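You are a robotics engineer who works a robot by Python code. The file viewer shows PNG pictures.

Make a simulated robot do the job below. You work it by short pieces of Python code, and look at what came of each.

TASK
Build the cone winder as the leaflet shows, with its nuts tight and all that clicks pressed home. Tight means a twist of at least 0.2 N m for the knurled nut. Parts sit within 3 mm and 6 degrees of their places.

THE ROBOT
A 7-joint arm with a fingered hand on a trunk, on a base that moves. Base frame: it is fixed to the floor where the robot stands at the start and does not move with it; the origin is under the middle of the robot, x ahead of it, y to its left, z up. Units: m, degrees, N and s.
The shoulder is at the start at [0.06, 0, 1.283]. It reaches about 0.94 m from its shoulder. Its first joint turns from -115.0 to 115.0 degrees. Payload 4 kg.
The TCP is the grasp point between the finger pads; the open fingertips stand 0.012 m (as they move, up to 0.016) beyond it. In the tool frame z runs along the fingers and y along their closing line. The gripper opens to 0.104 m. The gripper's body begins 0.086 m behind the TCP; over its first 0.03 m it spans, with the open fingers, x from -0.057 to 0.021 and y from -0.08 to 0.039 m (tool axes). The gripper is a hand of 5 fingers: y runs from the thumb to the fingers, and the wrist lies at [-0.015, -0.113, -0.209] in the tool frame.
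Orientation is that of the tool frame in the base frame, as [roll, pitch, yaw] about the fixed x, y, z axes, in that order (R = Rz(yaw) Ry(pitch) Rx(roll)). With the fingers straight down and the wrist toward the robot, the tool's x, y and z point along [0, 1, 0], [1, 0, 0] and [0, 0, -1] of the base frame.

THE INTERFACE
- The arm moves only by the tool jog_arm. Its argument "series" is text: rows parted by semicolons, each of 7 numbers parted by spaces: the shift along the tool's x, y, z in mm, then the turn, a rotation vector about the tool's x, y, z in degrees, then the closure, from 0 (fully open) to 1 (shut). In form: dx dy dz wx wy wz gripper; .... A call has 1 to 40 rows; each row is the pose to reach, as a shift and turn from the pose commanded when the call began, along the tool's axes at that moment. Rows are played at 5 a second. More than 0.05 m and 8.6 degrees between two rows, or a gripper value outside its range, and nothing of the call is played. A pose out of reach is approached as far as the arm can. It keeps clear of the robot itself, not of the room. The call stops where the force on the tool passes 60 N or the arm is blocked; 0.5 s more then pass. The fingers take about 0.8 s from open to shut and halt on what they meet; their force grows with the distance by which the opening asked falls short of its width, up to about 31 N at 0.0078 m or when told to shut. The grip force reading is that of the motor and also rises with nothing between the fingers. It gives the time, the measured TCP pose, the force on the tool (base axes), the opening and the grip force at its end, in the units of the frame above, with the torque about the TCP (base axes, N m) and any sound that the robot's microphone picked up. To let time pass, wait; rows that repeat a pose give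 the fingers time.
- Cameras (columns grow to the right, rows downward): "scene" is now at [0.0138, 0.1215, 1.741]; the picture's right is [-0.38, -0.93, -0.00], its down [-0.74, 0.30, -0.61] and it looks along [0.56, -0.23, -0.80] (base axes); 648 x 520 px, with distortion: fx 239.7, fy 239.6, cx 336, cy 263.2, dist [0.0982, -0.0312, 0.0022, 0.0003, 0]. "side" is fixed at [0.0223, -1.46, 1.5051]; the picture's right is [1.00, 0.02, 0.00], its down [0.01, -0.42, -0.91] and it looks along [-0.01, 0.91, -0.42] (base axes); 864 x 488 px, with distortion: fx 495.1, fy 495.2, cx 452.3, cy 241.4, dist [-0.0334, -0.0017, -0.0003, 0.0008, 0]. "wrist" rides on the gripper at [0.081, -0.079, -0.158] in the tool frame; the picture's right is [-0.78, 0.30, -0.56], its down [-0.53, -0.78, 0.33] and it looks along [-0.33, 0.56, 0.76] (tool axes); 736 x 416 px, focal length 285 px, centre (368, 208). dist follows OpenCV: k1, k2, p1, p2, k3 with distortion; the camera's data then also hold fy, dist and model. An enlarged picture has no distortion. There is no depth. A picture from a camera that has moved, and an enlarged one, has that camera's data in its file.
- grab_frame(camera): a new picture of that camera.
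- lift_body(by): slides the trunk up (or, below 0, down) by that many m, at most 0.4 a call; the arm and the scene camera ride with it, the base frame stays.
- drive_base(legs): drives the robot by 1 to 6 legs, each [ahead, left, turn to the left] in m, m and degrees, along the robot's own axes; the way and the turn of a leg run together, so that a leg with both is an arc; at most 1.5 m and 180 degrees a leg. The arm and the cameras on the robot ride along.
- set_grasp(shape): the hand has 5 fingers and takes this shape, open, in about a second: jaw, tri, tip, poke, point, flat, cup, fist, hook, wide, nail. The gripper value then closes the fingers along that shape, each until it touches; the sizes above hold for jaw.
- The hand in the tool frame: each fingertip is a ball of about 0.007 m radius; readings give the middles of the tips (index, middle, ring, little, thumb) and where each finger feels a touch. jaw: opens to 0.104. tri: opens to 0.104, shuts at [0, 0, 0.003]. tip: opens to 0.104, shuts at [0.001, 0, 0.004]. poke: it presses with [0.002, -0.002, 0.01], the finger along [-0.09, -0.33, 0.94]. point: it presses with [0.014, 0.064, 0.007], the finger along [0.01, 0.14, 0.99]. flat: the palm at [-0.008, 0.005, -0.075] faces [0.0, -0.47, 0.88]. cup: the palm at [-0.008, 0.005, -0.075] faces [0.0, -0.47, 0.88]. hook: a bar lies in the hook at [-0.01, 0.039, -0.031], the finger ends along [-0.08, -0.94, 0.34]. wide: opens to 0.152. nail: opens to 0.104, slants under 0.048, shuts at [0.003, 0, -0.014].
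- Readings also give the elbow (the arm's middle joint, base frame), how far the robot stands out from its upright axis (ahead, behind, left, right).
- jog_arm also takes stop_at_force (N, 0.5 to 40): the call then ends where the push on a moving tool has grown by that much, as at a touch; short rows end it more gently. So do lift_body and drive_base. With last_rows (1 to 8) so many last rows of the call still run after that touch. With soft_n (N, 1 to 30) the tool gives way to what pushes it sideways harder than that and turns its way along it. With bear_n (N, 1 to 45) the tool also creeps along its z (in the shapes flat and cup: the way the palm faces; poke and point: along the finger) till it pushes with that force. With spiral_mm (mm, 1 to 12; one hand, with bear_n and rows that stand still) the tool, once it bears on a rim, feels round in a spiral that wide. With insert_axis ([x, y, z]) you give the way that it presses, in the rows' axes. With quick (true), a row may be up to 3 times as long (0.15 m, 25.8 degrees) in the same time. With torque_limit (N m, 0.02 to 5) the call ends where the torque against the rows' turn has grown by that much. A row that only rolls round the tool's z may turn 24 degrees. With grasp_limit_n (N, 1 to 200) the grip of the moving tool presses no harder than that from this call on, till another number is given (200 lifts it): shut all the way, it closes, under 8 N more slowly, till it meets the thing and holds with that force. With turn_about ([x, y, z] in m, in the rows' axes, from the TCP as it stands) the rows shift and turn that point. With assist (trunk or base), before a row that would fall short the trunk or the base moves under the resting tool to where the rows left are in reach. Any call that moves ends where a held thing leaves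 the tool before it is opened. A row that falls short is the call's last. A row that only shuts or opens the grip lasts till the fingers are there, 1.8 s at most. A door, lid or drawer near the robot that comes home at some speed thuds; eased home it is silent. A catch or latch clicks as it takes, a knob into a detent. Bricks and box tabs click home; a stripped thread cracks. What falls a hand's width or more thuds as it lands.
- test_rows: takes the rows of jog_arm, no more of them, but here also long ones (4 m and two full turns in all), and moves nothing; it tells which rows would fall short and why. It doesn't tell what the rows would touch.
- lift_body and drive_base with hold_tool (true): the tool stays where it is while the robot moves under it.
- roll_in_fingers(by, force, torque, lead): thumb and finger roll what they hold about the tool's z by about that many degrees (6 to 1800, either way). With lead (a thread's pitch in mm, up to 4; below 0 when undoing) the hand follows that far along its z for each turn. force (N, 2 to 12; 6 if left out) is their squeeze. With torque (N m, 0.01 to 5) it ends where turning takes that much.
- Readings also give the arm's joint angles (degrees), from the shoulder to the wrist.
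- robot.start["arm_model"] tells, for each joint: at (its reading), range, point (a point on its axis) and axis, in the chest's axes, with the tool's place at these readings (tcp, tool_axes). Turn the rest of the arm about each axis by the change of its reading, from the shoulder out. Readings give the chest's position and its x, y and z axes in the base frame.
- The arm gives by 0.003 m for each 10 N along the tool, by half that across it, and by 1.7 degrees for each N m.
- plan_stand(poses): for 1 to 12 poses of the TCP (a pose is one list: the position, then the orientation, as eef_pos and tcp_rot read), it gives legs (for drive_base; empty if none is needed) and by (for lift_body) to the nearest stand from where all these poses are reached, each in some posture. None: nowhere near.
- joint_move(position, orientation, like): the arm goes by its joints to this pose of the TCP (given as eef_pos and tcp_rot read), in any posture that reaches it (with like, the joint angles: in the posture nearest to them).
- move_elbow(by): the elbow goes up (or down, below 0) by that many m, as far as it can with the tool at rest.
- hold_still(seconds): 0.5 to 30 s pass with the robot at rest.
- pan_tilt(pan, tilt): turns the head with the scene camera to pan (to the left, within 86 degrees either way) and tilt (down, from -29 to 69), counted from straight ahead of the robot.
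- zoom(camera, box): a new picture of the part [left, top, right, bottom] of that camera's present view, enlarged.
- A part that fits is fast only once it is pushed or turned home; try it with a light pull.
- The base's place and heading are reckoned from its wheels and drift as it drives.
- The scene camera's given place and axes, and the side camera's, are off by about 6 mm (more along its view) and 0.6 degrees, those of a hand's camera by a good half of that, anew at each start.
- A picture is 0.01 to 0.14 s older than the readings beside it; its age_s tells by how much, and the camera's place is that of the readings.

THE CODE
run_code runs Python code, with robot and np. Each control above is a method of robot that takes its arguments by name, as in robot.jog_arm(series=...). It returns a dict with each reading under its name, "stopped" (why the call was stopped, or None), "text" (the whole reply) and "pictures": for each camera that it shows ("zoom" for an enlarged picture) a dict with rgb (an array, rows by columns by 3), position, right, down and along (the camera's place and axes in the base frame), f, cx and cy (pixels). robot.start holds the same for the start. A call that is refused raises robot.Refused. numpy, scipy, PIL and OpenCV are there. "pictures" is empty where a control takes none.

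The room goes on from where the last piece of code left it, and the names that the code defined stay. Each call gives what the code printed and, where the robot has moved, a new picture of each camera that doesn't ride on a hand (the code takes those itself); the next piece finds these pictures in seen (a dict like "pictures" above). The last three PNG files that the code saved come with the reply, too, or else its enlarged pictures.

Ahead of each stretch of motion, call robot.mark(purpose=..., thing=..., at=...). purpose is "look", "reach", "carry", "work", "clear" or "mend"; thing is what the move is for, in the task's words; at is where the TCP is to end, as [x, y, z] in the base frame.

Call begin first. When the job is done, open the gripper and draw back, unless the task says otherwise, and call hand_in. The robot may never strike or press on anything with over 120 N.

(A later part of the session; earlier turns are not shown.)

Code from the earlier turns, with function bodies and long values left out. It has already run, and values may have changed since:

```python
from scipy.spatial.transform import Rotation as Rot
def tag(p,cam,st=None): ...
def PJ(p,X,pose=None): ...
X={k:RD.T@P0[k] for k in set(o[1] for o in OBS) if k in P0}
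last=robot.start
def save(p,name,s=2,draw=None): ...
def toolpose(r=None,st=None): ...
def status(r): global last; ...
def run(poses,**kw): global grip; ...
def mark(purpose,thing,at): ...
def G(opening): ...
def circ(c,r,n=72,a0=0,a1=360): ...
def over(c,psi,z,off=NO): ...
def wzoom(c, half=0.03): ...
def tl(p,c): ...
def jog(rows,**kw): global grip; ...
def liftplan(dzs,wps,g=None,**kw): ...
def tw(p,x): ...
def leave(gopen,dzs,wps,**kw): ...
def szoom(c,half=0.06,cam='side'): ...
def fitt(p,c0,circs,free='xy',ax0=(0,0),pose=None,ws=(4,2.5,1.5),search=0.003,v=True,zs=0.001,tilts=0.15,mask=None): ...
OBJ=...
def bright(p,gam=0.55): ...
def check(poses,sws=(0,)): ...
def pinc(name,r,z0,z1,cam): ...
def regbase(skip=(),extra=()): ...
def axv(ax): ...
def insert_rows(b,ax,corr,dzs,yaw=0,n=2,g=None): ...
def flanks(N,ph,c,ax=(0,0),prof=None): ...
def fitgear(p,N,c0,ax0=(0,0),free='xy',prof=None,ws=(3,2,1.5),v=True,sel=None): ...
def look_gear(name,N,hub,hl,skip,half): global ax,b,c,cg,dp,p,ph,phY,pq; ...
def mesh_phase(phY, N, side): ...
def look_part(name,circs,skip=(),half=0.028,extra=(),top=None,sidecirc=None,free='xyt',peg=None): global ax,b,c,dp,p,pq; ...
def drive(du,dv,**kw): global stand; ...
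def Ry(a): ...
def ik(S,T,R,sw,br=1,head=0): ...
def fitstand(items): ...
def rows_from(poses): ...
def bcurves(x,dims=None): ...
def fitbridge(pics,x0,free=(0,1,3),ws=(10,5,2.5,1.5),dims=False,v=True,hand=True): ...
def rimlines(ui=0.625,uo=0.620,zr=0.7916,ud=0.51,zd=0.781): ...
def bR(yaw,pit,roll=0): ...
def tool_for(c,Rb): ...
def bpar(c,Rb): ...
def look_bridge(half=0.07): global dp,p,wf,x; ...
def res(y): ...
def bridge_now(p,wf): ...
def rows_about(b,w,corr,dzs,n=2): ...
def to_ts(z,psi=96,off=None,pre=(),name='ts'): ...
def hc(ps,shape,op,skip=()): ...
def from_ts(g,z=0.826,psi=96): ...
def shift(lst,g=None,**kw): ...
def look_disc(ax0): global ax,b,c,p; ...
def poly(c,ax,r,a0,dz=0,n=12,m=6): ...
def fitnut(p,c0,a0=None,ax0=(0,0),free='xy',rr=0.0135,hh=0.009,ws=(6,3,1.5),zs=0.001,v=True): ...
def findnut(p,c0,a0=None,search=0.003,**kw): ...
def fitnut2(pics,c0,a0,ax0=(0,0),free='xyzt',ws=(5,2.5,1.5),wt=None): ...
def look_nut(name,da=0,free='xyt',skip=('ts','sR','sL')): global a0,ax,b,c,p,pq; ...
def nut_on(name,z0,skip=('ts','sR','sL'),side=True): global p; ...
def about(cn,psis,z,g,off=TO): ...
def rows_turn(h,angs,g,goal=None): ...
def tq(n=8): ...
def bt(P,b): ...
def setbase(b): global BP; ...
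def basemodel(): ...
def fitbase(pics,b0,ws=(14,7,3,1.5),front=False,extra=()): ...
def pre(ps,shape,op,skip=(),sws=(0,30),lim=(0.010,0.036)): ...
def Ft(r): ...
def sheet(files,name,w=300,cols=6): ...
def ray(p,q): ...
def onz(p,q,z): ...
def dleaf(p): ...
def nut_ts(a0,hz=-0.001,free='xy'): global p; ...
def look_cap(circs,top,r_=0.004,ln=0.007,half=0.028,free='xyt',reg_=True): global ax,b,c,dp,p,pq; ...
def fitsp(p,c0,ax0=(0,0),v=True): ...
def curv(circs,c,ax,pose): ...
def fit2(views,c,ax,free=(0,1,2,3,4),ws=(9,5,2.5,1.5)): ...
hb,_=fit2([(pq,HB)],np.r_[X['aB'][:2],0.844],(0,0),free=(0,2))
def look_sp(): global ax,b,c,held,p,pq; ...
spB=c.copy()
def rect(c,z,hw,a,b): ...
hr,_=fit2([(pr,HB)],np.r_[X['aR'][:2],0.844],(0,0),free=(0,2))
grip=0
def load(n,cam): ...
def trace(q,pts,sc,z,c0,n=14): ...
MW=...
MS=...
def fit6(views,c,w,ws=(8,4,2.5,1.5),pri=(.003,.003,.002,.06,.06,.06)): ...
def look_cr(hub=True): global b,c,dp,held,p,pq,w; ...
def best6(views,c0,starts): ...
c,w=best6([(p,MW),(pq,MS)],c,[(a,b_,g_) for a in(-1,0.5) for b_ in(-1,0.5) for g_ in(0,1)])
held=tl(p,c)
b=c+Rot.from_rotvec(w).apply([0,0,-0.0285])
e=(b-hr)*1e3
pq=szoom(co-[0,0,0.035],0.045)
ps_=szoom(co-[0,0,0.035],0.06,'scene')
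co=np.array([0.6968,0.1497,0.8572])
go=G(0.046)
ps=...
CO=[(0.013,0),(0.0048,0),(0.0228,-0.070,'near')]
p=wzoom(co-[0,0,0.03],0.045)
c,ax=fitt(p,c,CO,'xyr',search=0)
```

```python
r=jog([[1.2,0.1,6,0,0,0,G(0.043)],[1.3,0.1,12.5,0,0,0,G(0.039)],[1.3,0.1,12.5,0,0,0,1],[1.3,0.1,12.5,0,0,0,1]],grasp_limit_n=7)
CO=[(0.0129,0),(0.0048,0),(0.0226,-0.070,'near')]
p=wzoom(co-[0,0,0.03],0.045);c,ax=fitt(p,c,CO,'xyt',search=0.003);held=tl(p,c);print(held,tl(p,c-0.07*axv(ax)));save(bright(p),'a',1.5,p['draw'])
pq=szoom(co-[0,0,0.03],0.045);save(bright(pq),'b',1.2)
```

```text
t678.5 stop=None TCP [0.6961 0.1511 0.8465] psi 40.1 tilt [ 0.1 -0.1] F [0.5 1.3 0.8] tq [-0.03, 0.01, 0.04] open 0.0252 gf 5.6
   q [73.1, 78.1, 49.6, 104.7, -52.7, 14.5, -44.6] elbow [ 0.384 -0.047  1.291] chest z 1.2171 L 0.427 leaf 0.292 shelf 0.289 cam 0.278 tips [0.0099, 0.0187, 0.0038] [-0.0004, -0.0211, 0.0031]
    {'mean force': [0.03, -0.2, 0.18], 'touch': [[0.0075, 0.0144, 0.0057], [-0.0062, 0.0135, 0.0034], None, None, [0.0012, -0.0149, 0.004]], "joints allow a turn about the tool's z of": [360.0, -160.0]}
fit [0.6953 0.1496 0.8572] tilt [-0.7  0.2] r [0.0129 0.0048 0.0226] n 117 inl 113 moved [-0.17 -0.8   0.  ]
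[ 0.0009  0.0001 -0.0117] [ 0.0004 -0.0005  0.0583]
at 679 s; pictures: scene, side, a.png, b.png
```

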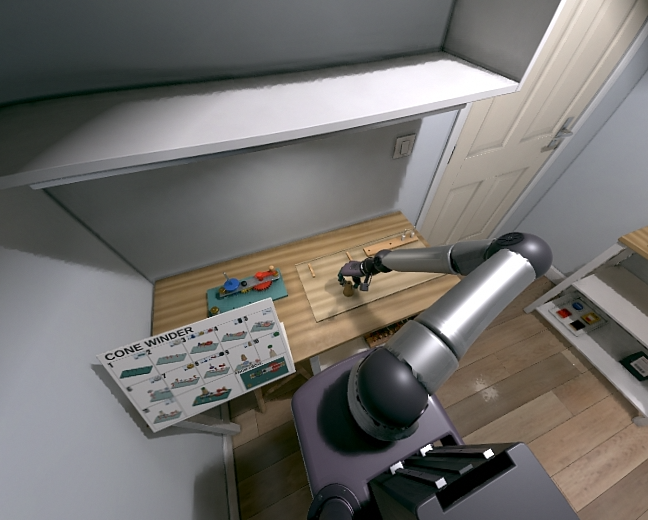

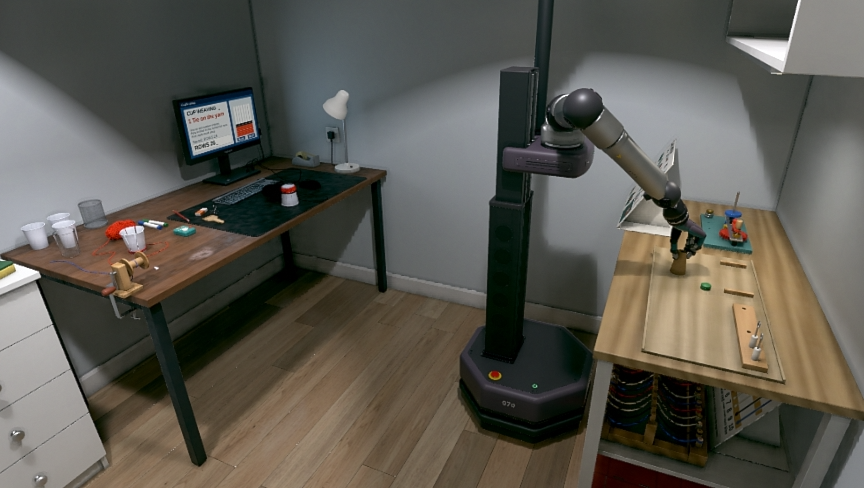

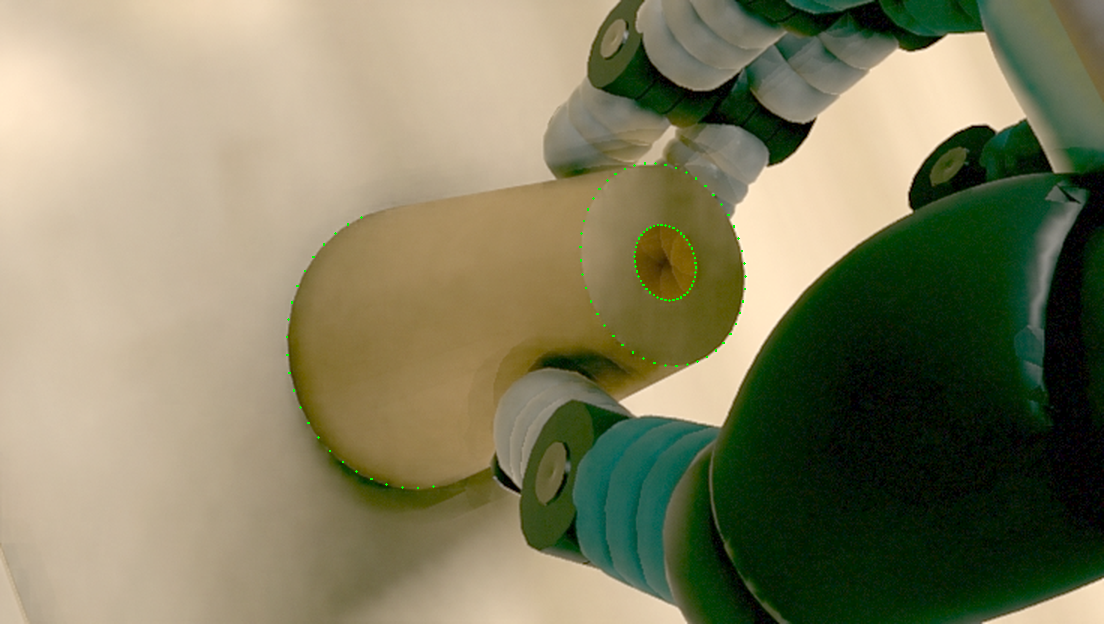

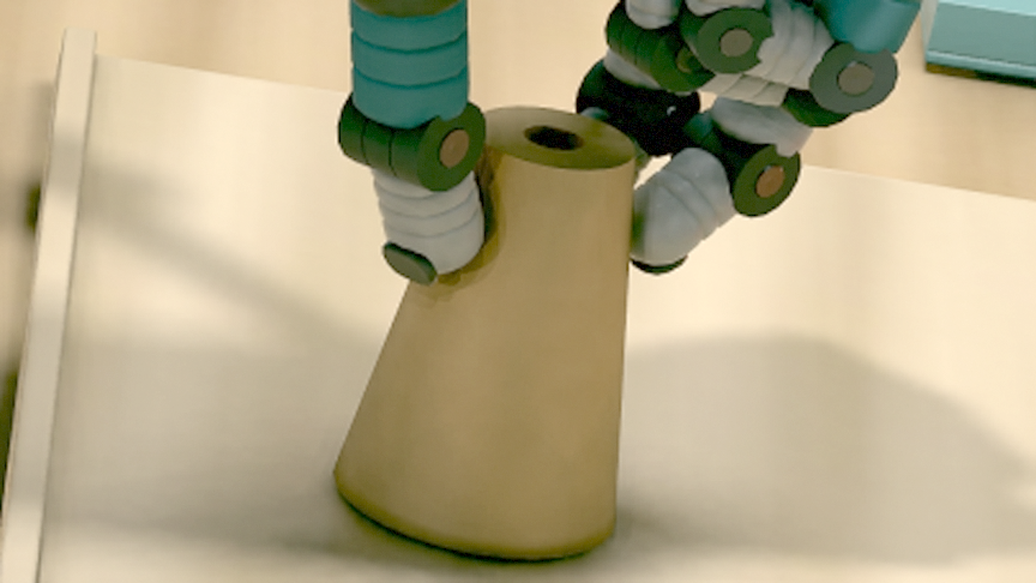

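```python
import inspect
print(OBJ.keys()); print(X); print(held,grip)
status(last) if True else None
```

```text
dict_keys(['bar1', 'bar2', 'rim', 'rack', 'green', 'cone', 'g1b', 'g1r', 'g2b', 'g2r', 'hubB', 'hubR', 'gB', 'gR', 'gY', 'pY', 'sL', 'sR', 'ts', 'bridge', 'discs', 'nutR', 'nutL', 'nutT', 'capB', 'plat', 'shaft', 'crankh', 'crankk', 'cranka'])
{'g1': array([ 0.8589, -0.2122,  0.8627]), 'footBR': array([0.7501, 0.3977, 0.7818]), 'nut2': array([0.8224, 0.095 , 0.8007]), 'nut1': array([0.8873, 0.2935, 0.8007]), 'rackFL': array([ 0.8357, -0.0128,  0.8   ]), 'baseFR': array([0.7799, 0.3885, 0.7947]), 'cone': array([0.6973, 0.1496, 0.8567]), 'spindle': array([ 0.8591, -0.1473,  0.8872]), 'rackFR': array([ 0.8334, -0.2868,  0.8   ]), 'leafTL': array([0.7104, 0.8187, 1.0429]), 'yellow': array([0.6657, 0.2693, 0.8076]), 'deskBL': array([1.0759, 0.8843, 0.7767]), 'red': array([0.8498, 0.1682, 0.8284]), 'disc2': array([ 0.7511, -0.2477,  0.7948]), 'w1': array([0.8925, 0.2421, 0.7947]), 'w2': array([0.8207, 0.0394, 0.7947]), 'leafTR': array([0.7107, 0.3975, 1.0429]), 'nut3': array([ 0.7875, -0.0351,  0.8007]), 'leafBR': array([0.5594, 0.3975, 0.7817]), 'br1': array([ 0.6901, -0.1318,  0.7926]), 'brA': array([ 0.6969, -0.0701,  0.7926]), 'disc1': array([0.8689, 0.0469, 0.7946]), 'baseBR': array([0.9294, 0.3884, 0.7946]), 'brB': array([ 0.6741, -0.2789,  0.7926]), 'sp1': array([ 0.7817, -0.0939,  0.8105]), 'g2': array([ 0.8586, -0.2621,  0.8628]), 'br2': array([ 0.6831, -0.1974,  0.7927]), 'br3': array([ 0.6785, -0.2391,  0.7926]), 'blue': array([ 0.7961, -0.1631,  0.8284]), 'rackBR': array([ 0.8833, -0.287 ,  0.8   ]), 'trayFR': array([ 0.6188, -0.3008,  0.7792]), 'w3': array([ 0.6515, -0.0142,  0.7947]), 'sp2': array([ 0.8962, -0.2286,  0.8104]), 'w3b': array([ 0.7145,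 -0.032 ,  0.7946]), 'tsT': array([0.808 , 0.6608, 0.8239]), 'sLT': array([0.8759, 0.6204, 0.838 ]), 'aBT': array([0.8757, 0.5802, 0.8331]), 'aYT': array([0.8756, 0.5383, 0.8332]), 'aRT': array([0.8754, 0.4724, 0.8331]), 'ts': array([0.8081, 0.6607, 0.7947]), 'h1': array([0.8037, 0.6   , 0.7947]), 'h2': array([0.8035, 0.5382, 0.7947]), 'sL': array([0.876 , 0.6204, 0.7948]), 'aB': array([0.8757, 0.5802, 0.7947]), 'aY': array([0.8756, 0.5383, 0.7948]), 'aR': array([0.8754, 0.4724, 0.7948]), 'cFL': array([0.7809, 0.6871, 0.7947]), 'cBL': array([0.9309, 0.6875, 0.7946]), 'sRT': array([0.8753, 0.4104, 0.838 ]), 'sR': array([0.8753, 0.4104, 0.7948]), 'w2b': array([0.8192, 0.0412, 0.7946])}
[ 0.0009  0.0001 -0.0117] 1
t678.5 stop=None TCP [0.6961 0.1511 0.8465] psi 40.1 tilt [ 0.1 -0.1] F [0.5 1.3 0.8] tq [-0.03, 0.01, 0.04] open 0.0252 gf 5.6
   q [73.1, 78.1, 49.6, 104.7, -52.7, 14.5, -44.6] elbow [ 0.384 -0.047  1.291] chest z 1.2171 L 0.427 leaf 0.292 shelf 0.289 cam 0.278 tips [0.0099, 0.0187, 0.0038] [-0.0004, -0.0211, 0.0031]
    {'mean force': [0.03, -0.2, 0.18], 'touch': [[0.0075, 0.0144, 0.0057], [-0.0062, 0.0135, 0.0034], None, None, [0.0012, -0.0149, 0.004]], "joints allow a turn about the tool's z of": [360.0, -160.0]}
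at 679 s; pictures: none, as the robot has not moved
```

```python
for k,v in OBJ.items(): print(k,v)
print(hb,spB)
sf=robot.grab_frame(camera='scene')['pictures']['scene'];tag(sf,'scene');save(sf,'a',1.6)
s2=szoom([0.8,0.35,0.87],0.25);save(s2,'b',1.3)
wf=robot.grab_frame(camera='wrist')['pictures']['wrist'];tag(wf,'wrist');save(wf,'c',1.3)
```

```text
bar1 ('box', 0.8225, 0.897, 0.2528, 0.2618, 0.798)
bar2 ('box', 0.8215, 0.896, 0.063, 0.072, 0.798)
rim ('box', 0.9145, 0.921, -0.31, 0.32, 0.7912)
rack ('box', 0.834, 0.884, -0.287, -0.012, 0.7998)
green ('cyl', np.float64(0.7717269678815377), np.float64(0.06798732690131046), 0.014, 0.8035)
cone ('cyl', np.float64(0.6968), np.float64(0.1497), 0.016, 0.8572)
g1b ('cyl', np.float64(0.8588934105001714), np.float64(-0.21177064573808796), 0.007, 0.831)
g1r ('box', np.float64(0.8568934105001714), np.float64(0.8608934105001714), np.float64(-0.22027064573808797), np.float64(-0.20327064573808795), 0.872)
g2b ('cyl', np.float64(0.8585478512379283), np.float64(-0.26210248112753937), 0.007, 0.831)
g2r ('box', np.float64(0.8565478512379283), np.float64(0.8605478512379283), np.float64(-0.2706024811275394), np.float64(-0.25360248112753936), 0.872)
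hubB ('cyl', np.float64(0.8752911269014632), np.float64(0.5799063227769312), 0.009, 0.8425)
hubR ('cyl', np.float64(0.8751215890903822), np.float64(0.47240154120039124), 0.009, 0.8443)
gB ('cyl', np.float64(0.8752911269014632), np.float64(0.5799063227769312), 0.0206, 0.8137)
gR ('cyl', np.float64(0.8750266178921062), np.float64(0.4721320201923431), 0.0446, 0.8137)
gY ('cyl', np.float64(0.8752746576144677), np.float64(0.5380327614737461), 0.0266, 0.8137)
pY ('cyl', np.float64(0.8752746576144677), np.float64(0.5380327614737461), 0.004, 0.8333)
sL ('cyl', np.float64(0.8756080230567052), np.float64(0.620077494221243), 0.003, 0.838)
sR ('cyl', np.float64(0.8749943443538569), np.float64(0.41008853559929287), 0.003, 0.838)
ts ('cyl', np.float64(0.8077140493266611), np.float64(0.6604223640082625), 0.003, 0.8235)
bridge ('box', 0.855, 0.8935, 0.396, 0.6355, 0.825)
discs ('cyl', np.float64(0.8078476705814736), np.float64(0.660807151168764), 0.015, 0.8097)
nutR ('cyl', np.float64(0.8751555238137267), np.float64(0.41025634222993823), 0.013, 0.8378)
nutL ('cyl', np.float64(0.8761018911785484), np.float64(0.620270675805741), 0.013, 0.8378)
nutT ('cyl', np.float64(0.8080859398875926), np.float64(0.660732738118807), 0.013, 0.8237)
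capB ('cyl', np.float64(0.8756457870472488), np.float64(0.5382942244408505), 0.011, 0.842)
plat ('cyl', np.float64(0.8761230136588474), np.float64(0.579915298795527), 0.028, 0.8536)
shaft ('cyl', np.float64(0.8761230136588474), np.float64(0.579915298795527), 0.004, 0.9325)
crankh ('cyl', np.float64(0.8751215890903822), np.float64(0.47240154120039124), 0.012, 0.8646)
crankk ('cyl', np.float64(0.8751215890903822), np.float64(0.41740154120039125), 0.01, 0.883)
cranka ('box', np.float64(0.8631215890903822), np.float64(0.8871215890903822), np.float64(0.40740154120039124), np.float64(0.48440154120039125), 0.8535)
[0.8759 0.5802 0.8446] [0.8761 0.5799 0.8536]
at 679 s; pictures: a.png, b.png, c.png
```

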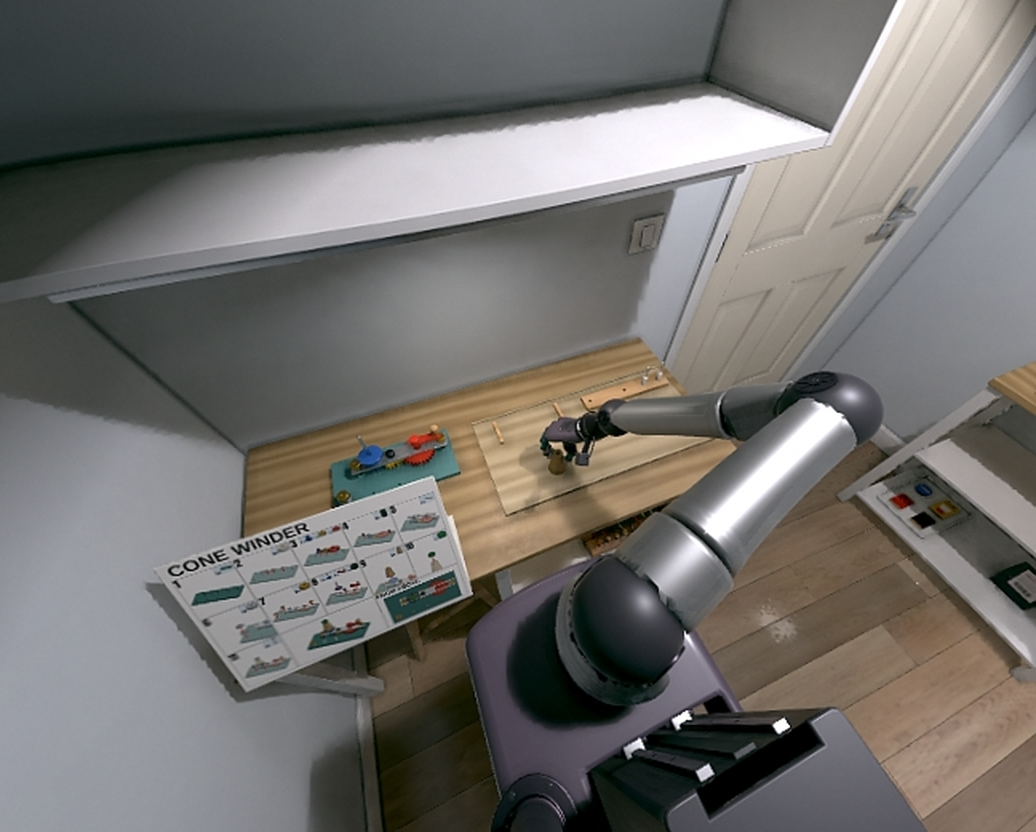

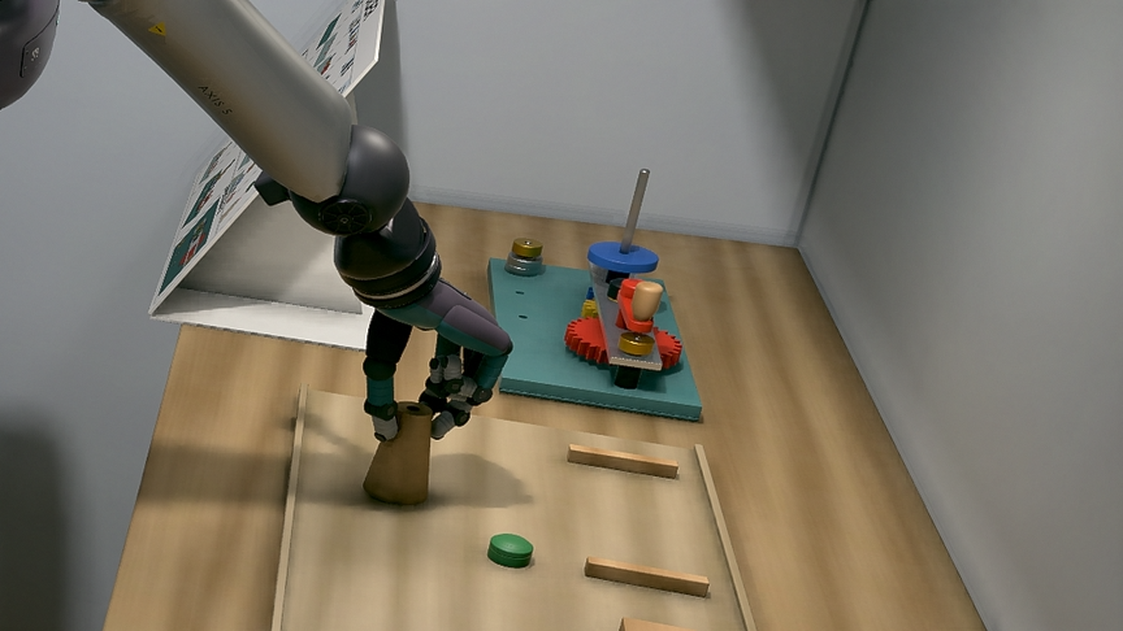

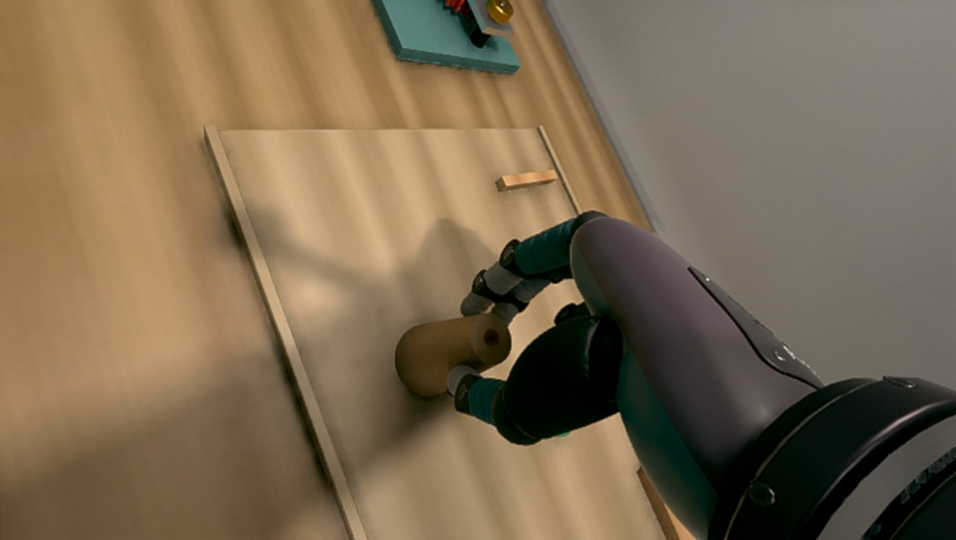

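```python
OBJ.pop('cone',None)
top=np.array([0.8760,0.5801,0.9325])
e=over(top,40,0.9985,off=(0.0004,-0.0005))
ps=liftplan([0.003,0.009,0.02],[(0.715,0.19,0.925,40,1),(0.80,0.40,1.005,40,1),(0.862,0.555,1.008,40,1),(*e,1)],step=0.036)
pre(ps,'tri',0.025)
for t,R_,g in ps: print(np.round(t,4),end=' ')
mark('carry','cone',e)
r=run(ps)
T,R=toolpose()
dp=regbase(('ts','sR','sL'))
p=wzoom(T+R@[0,0,0.04],0.065);p['dp']=dp
save(bright(p),'a',1.5)
pq=szoom(T+R@[0,0,0.045],0.06);save(bright(pq),'b',1.4)
```

```text
rows 19 Lmax 0.560 leaf 0.129 shelf 0.064 cam 0.135 hand (np.float64(56.9), 'shaft', 'index')
[0.6961 0.1511 0.8495] [0.6961 0.1511 0.8555] [0.6961 0.1511 0.8665] [0.7002 0.1588 0.8837] [0.7091 0.1772 0.9119] [0.7203 0.2017 0.9341] [0.7321 0.2296 0.9516] [0.744  0.259  0.9665] [0.7561 0.2893 0.9792] [0.7684 0.3202 0.9899] [0.7808 0.3518 0.9983] [0.7936 0.384  1.0038] [0.8065 0.4164 1.0055] [0.8189 0.4491 1.0064] [0.8313 0.4819 1.0072] [0.844  0.5145 1.0077] [0.8579 0.5466 1.008 ] [0.8707 0.5708 1.0037] [0.8766 0.5801 0.9985] t683.7 stop=None TCP [0.8742 0.579  0.9985] psi 40.1 tilt [ 0.2 -0.2] F [ 0.1 -0.5 -0.3] tq [0.01, -0.03, 0.03] open 0.0253 gf 7.5
   q [-3.8, 58.0, 32.2, 74.7, -36.5, 19.5, 4.9] elbow [0.58  0.3   1.405] chest z 1.2184 L 0.556 leaf 0.173 shelf 0.064 cam 0.161 tips [0.0089, 0.018, 0.004] [-0.0004, -0.0211, 0.0031]
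    {'touch': [[0.0063, 0.0128, 0.0052], [-0.0069, 0.0139, 0.0034], None, None, [-0.0007, -0.0145, 0.0024]], "joints allow a turn about the tool's z of": [120.0, -80.0]}
reg dp [0.49 0.64 1.87] [-0.011  0.039  0.002] n 150 inl 140 med 0.26
at 684 s; pictures: scene, side, a.png, b.png
```

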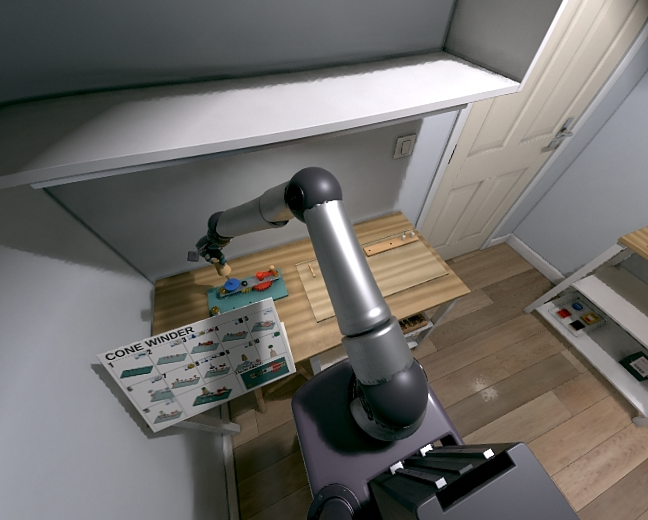

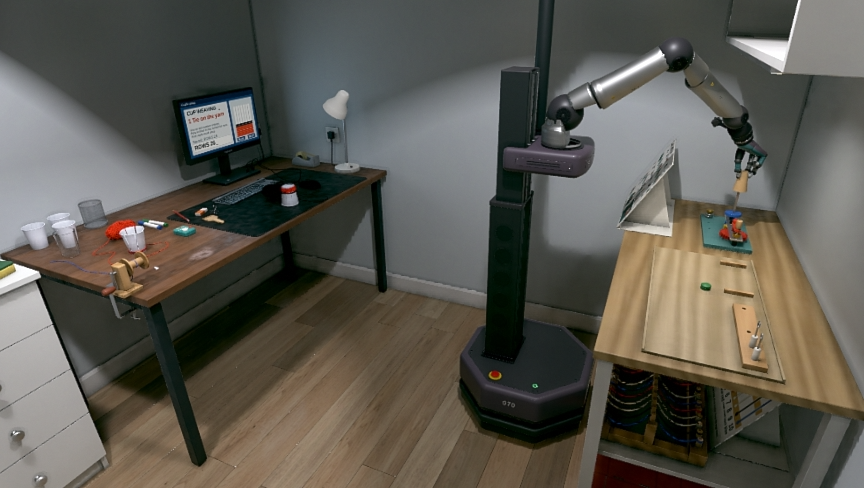

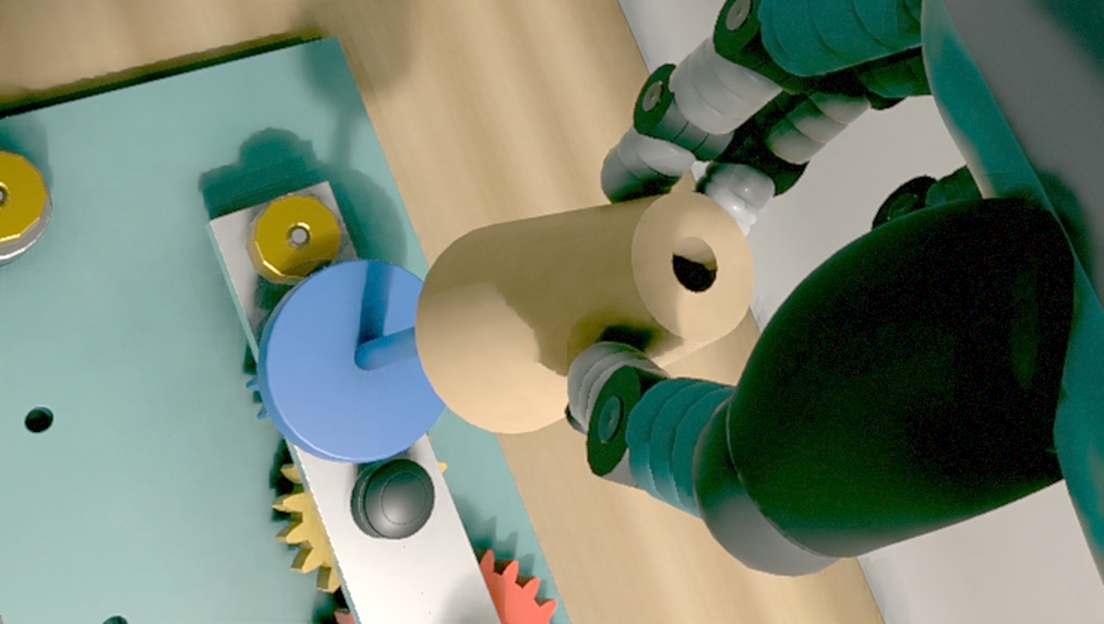

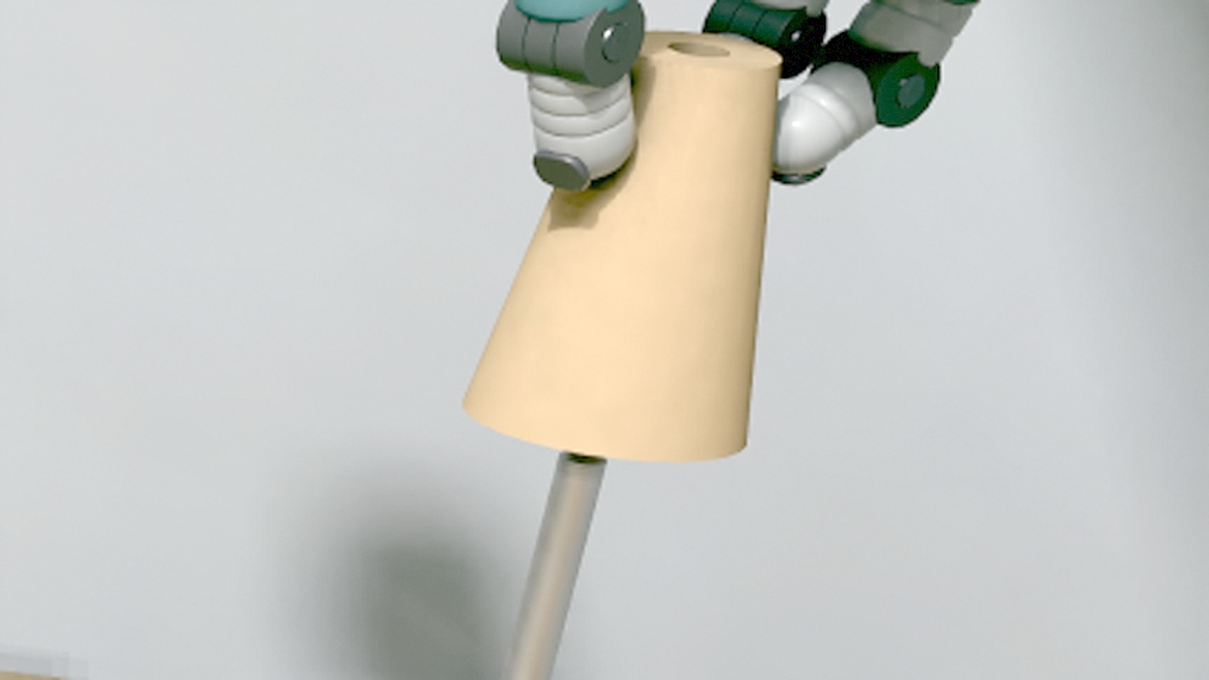

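```python
COs=[(0.0129,0,'near'),(0.0226,-0.070,'near'),(0.0140,-0.008,-0.068,0.0223,'side+'),(0.0170,-0.03,-0.068,0.0223,'side-'),(0.0048,0)]
def look_cone():
    global p,pq,c,ax,b,held
    T,R=toolpose();dp=regbase(('ts','sR','sL'))
    p=wzoom(T+R@[0,0,0.03],0.055);p['dp']=dp
    c,ax=fitt(p,tw(p,held),CO,'xyzt')
    pq=szoom(T+R@[0,0,0.04],0.06)
    c2,ax2=fit2([(p,CO),(pq,COs)],c,ax)
    for cc,aa in ((c,ax),(c2,ax2)):
        b=cc-0.070*axv(aa);print('held',tl(p,cc),'bottom',b,'err mm',(b-top)*1e3)
    c,ax=c2,ax2;held=tl(p,c)
    sh=[(PJ(p,circ([*spB[:2],0.8536],0.0278)),(255,0,0)),(PJ(p,circ([*spB[:2],0.8536],0.004)),(255,0,0))]
    save(bright(p),'a',1.4,p['draw']+sh)
    save(bright(pq),'b',1.3,pq['draw']+[(PJ(pq,circ(top-[0,0,dz],0.004,24)),(255,0,0)) for dz in (0,0.015,0.03)])
look_cone()
```

```text
reg dp [0.49 0.65 1.88] [-0.012  0.04   0.006] n 150 inl 139 med 0.24
fit [0.8768 0.5777 1.0087] tilt [-1.1  0. ] r [0.0129 0.0048 0.0226] n 115 inl 113 moved [ 0.51 -0.04 -0.49]
fit2 [0.8767 0.5777 1.0088] tilt [-1.2 -0.2] inl 192 223
held [ 0.0005  0.0005 -0.0112] bottom [0.8768 0.5764 0.9387] err mm [ 0.7975 -3.7448  6.1933]
held [ 0.0006  0.0004 -0.0114] bottom [0.877  0.5763 0.9389] err mm [ 0.97   -3.8467  6.3569]
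at 684 s; pictures: a.png, b.png
```

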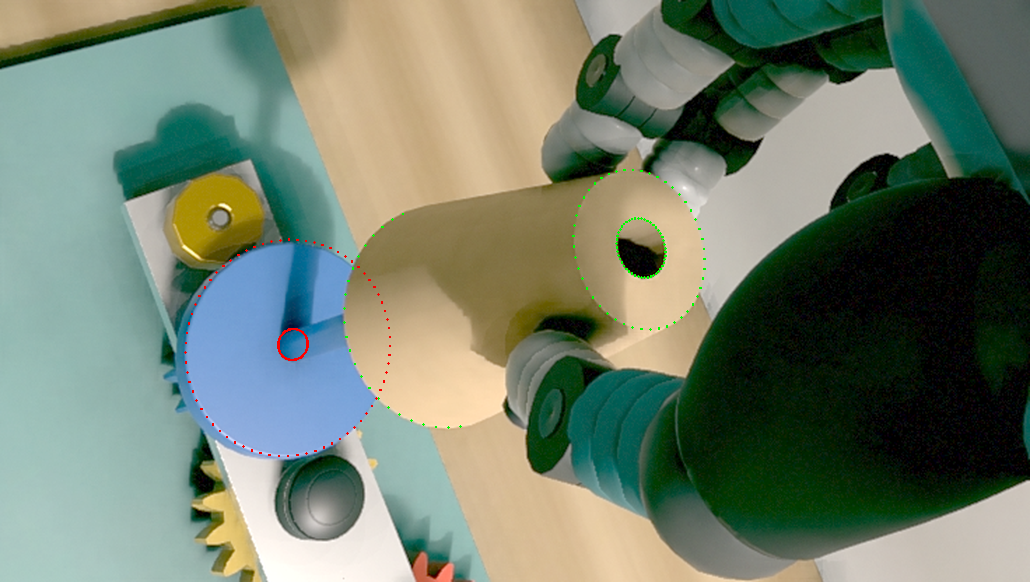

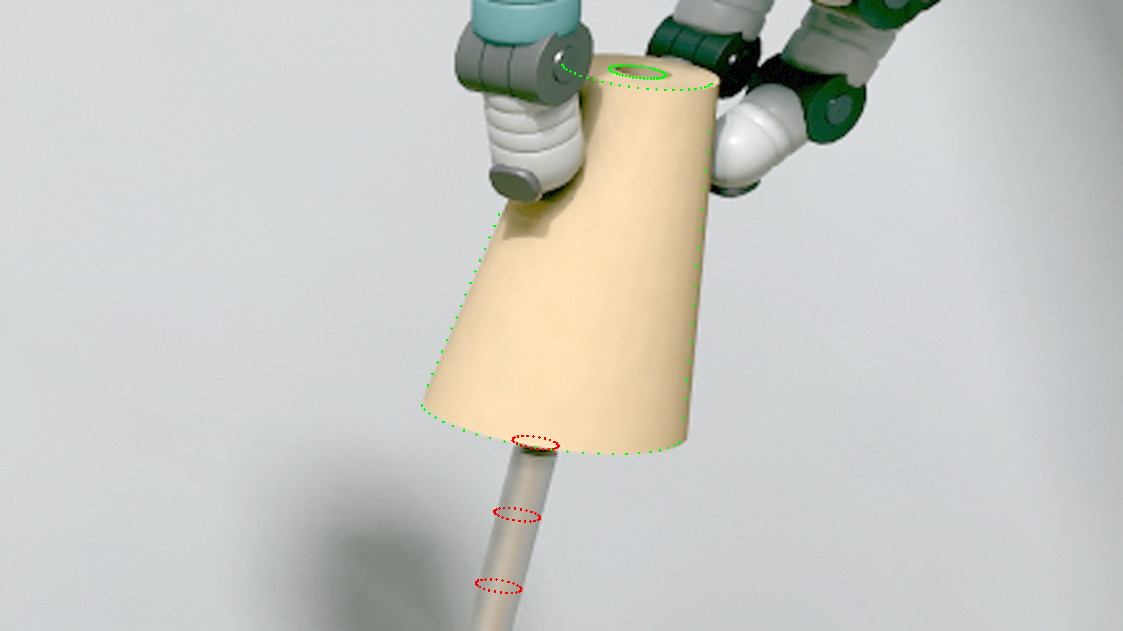

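```python
T,R=toolpose()
rows=rows_about(b,[1.1,0.1,0],(top-b)[:2],[2,4.3])
mark('carry','cone',T+[-0.001,0.003,-0.0043])
r=jog(rows,stop_at_force=4)
look_cone()
```

```text
t684.7 stop=None TCP [0.8752 0.5816 0.9941] psi 40.1 tilt [-0.6  1. ] F [ 0.  -0.6 -1.2] tq [0.02, 0.02, -0.02] open 0.0255 gf 7.4
   q [-3.2, 58.8, 32.8, 74.8, -36.2, 18.3, 4.6] elbow [0.58  0.297 1.399] chest z 1.2184 L 0.557 leaf 0.171 shelf 0.068 cam 0.159 tips [0.0074, 0.0179, 0.0038] [-0.0004, -0.0211, 0.0031]
    {'touch': [[0.0075, 0.0131, 0.0041], [-0.0066, 0.0144, 0.0037], None, None, [0.0004, -0.0146, 0.0026]], "joints allow a turn about the tool's z of": [120.0, -80.0]}
reg dp [0.99 1.21 0.19] [-0.003  0.024 -0.096] n 142 inl 132 med 0.25
fit [0.8771 0.5798 1.0048] tilt [0.7 0.5] r [0.0129 0.0048 0.0226] n 113 inl 113 moved [-0.11 -0.35 -0.15]
fit2 [0.8772 0.5798 1.0047] tilt [0.7 0.5] inl 207 225
held [ 0.0004  0.0001 -0.0112] bottom [0.8765 0.5807 0.9348] err mm [0.5091 0.6065 2.3088]
held [ 0.0003  0.0002 -0.0111] bottom [0.8766 0.5807 0.9347] err mm [0.5814 0.5648 2.23  ]
at 685 s; pictures: scene, side, a.png, b.png
```

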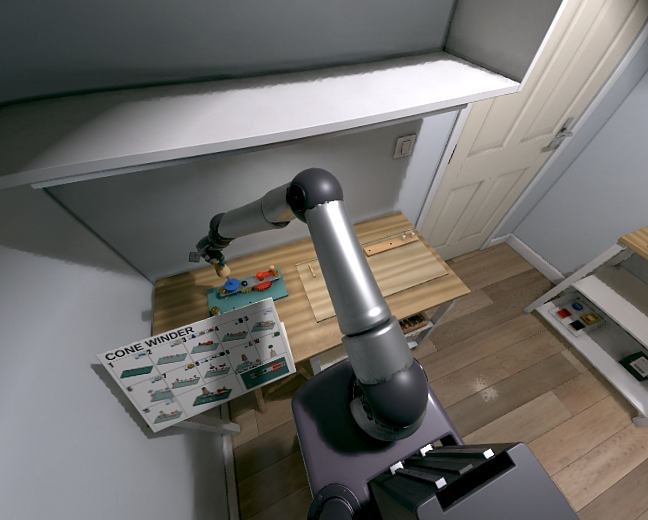

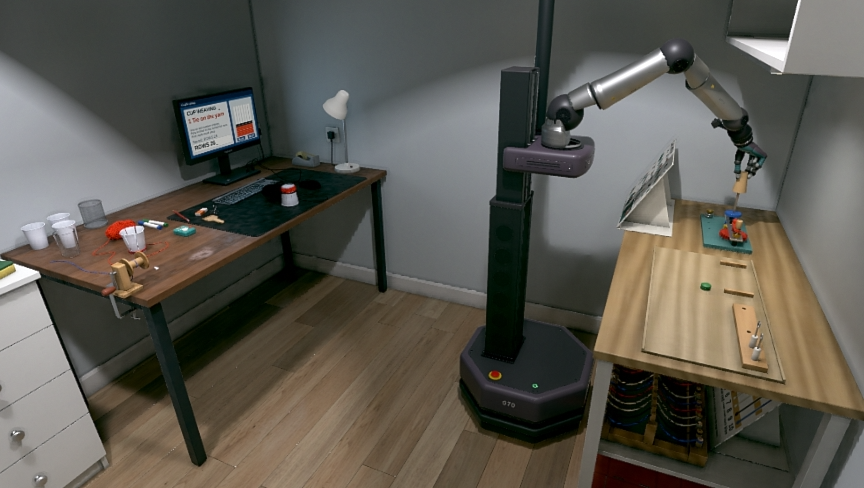

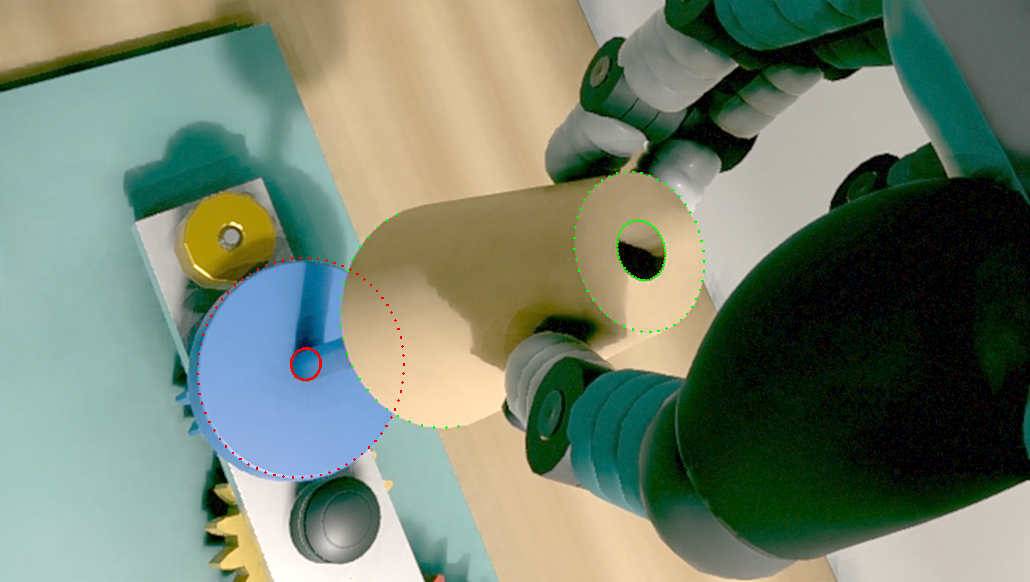

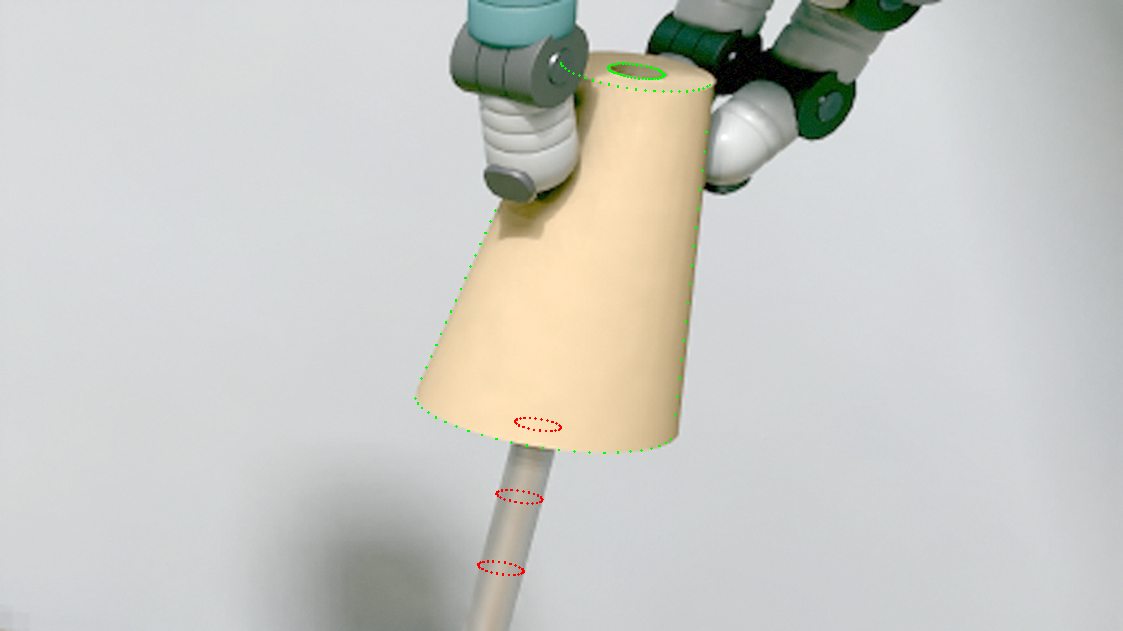

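```python
T,R=toolpose()
rows=rows_about(b,[-0.5,-0.4,0],(top-b)[:2]*0.8,[1.5,3.5,8,15,25,37,49,61,71,77,80,81.5])
mark('carry','cone',T+[-0.001,0,-0.081])
r=jog(rows,stop_at_force=3.5)
look_cone();print('bottom z over platter mm',(b[2]-0.8536)*1e3)
```

```text
t689.1 stop=None TCP [0.8749 0.5825 0.9129] psi 40.1 tilt [-0.4  0.1] F [0.7 0.3 0.8] tq [0.01, 0.01, -0.04] open 0.0243 gf 7.4
   q [-7.6, 66.3, 25.7, 73.0, -37.6, 10.3, 6.6] elbow [0.599 0.323 1.358] chest z 1.2184 L 0.565 leaf 0.125 shelf 0.096 cam 0.110 tips [0.0074, 0.0179, 0.0038] [-0.0004, -0.0211, 0.0031]
    {'touch': [[0.0068, 0.0126, 0.0042], [-0.0066, 0.0132, 0.004], None, None, [0.001, -0.0144, 0.0037]], "joints allow a turn about the tool's z of": [120.0, -80.0]}
reg dp [ 0.75  3.29 -0.09] [-0.013  0.054  0.008] n 113 inl 107 med 0.28
fit [0.875  0.5806 0.9238] tilt [-0.9 -0.2] r [0.0129 0.0048 0.0226] n 106 inl 99 moved [-0.37  0.36  0.21]
fit2 [0.8753 0.5806 0.9235] tilt [-1.  -0.1] inl 187 208
held [ 0.0008  0.0002 -0.0113] bottom [0.8752 0.5794 0.8538] err mm [ -0.7518  -0.6593 -78.6637]
held [ 0.0006  0.0004 -0.0111] bottom [0.8755 0.5793 0.8536] err mm [ -0.5456  -0.7673 -78.9405]
bottom z over platter mm -0.040484064832480016
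at 689 s; pictures: scene, side, a.png, b.png
```

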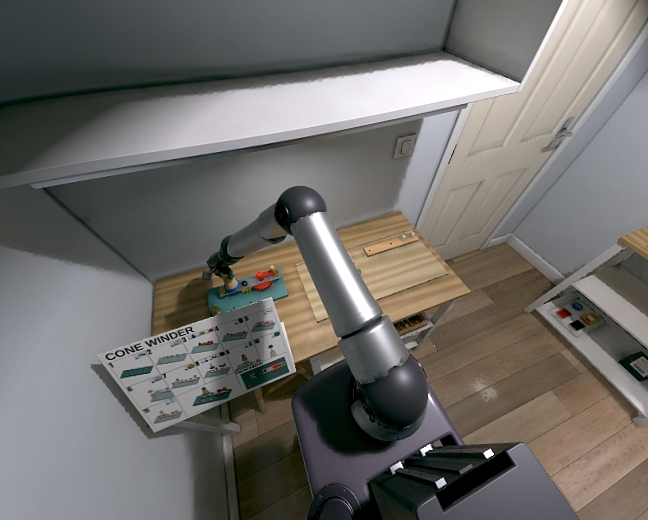

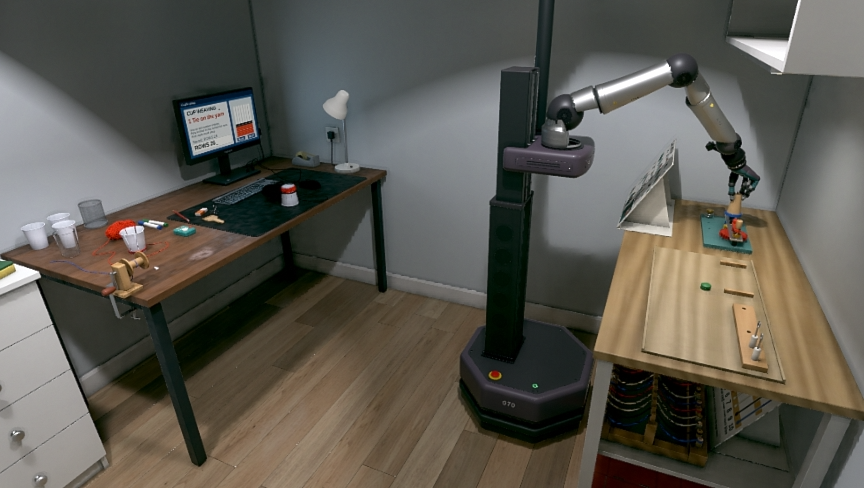

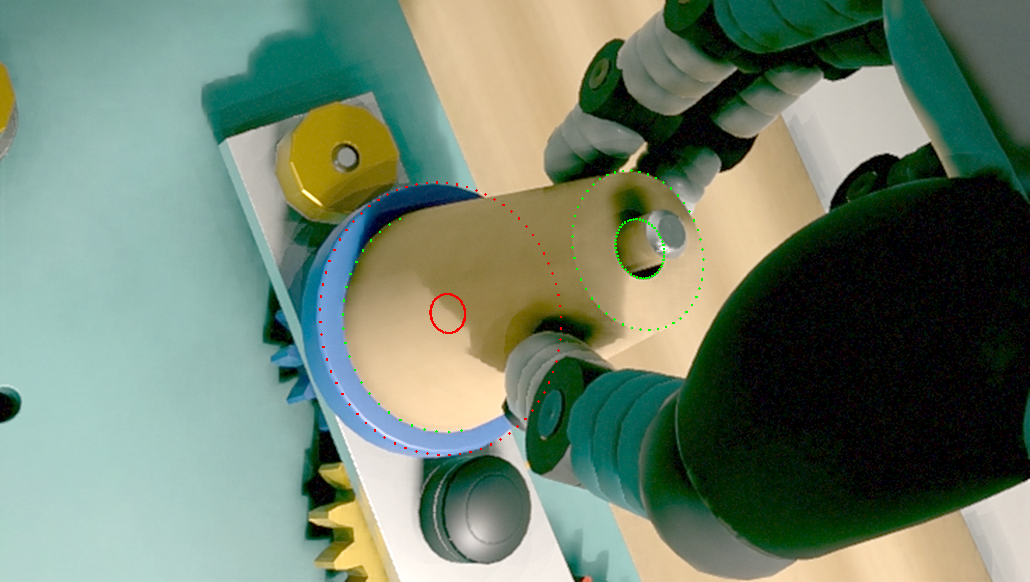

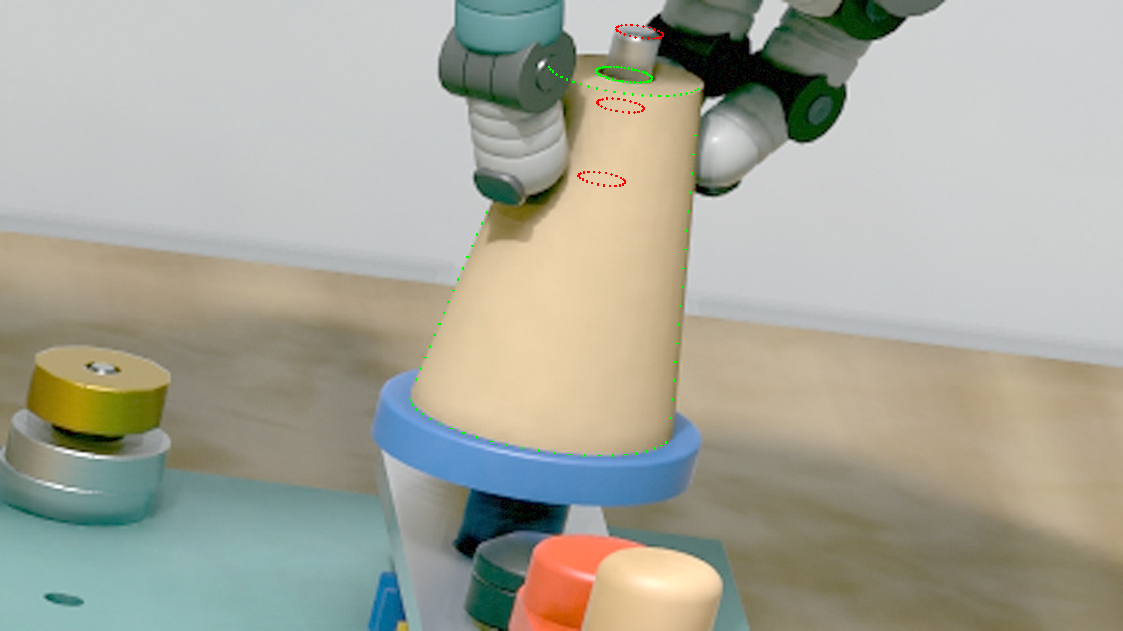

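```python
OBJ['cone']=('cyl',0.876,0.580,0.0135,0.9236);OBJ['cone2']=('cyl',0.876,0.580,0.0226,0.88)
g_=G(0.042)
cg=np.array([0.7717,0.070,0.7876])
e=over(cg,40,0.828,off=(0.0005,0.0))
T,R=toolpose()
ps=leave(g_,[0.006,0.019,0.037],[(0.866,0.55,0.972,40,g_),(0.815,0.30,0.945,40,g_),(0.777,0.095,0.862,40,g_),(*e,g_)])
pre(ps,'tri',0.042)
for t,R_,g in ps: print(np.round(t,4),end=' ')
mark('clear','cone',ps[3][0])
mark('reach','green cap',e)
r=run(ps)
p=wzoom(cg+[0,0,0.008],0.04);save(bright(p),'a',1.5,[(PJ(p,circ(cg+[0,0,dz],0.0138,36)),(255,0,0)) for dz in (0,0.0083)])
pq=szoom(cg+[0,0,0.015],0.04);save(bright(pq),'b',1.3,[(PJ(pq,circ(cg+[0,0,dz],0.0138,36)),(255,0,0)) for dz in (0,0.0083)])
s2=szoom([0.876,0.58,0.89],0.06);save(bright(s2),'c',1.2)
```

```text
rows 19 Lmax 0.565 leaf 0.124 shelf 0.077 cam 0.109 hand (np.float64(4.2), 'shaft', 'mid')
[0.8749 0.5825 0.9129] [0.8749 0.5825 0.9189] [0.8749 0.5825 0.9319] [0.8749 0.5825 0.9499] [0.8703 0.5666 0.9655] [0.8608 0.5279 0.9715] [0.852  0.4875 0.9688] [0.8437 0.447  0.9651] [0.8357 0.4067 0.9606] [0.8278 0.3663 0.9553] [0.82   0.3261 0.9494] [0.8123 0.286  0.9423] [0.8049 0.2465 0.9324] [0.7977 0.2076 0.9199] [0.7908 0.1696 0.9049] [0.7841 0.1328 0.8872] [0.7777 0.0985 0.865 ] [0.7734 0.0767 0.8405] [0.772  0.0696 0.828 ] t695.0 stop=None TCP [0.7705 0.0716 0.8247] psi 40.1 tilt [-0.5  0.2] F [0.1 0.2 0.2] tq [0.01, 0.02, -0.01] open 0.042 gf 0.0
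   q [71.6, 90.7, 58.5, 80.3, -46.4, 31.9, -60.7] elbow [ 0.394 -0.052  1.216] chest z 1.2171 L 0.535 leaf 0.389 shelf 0.297 cam 0.356 tips [0.0087, 0.0284, 0.0039] [-0.0007, -0.0287, 0.0025]
    {"joints allow a turn about the tool's z of": [250.0, -130.0]}
at 695 s; pictures: scene, side, a.png, b.png, c.png
```

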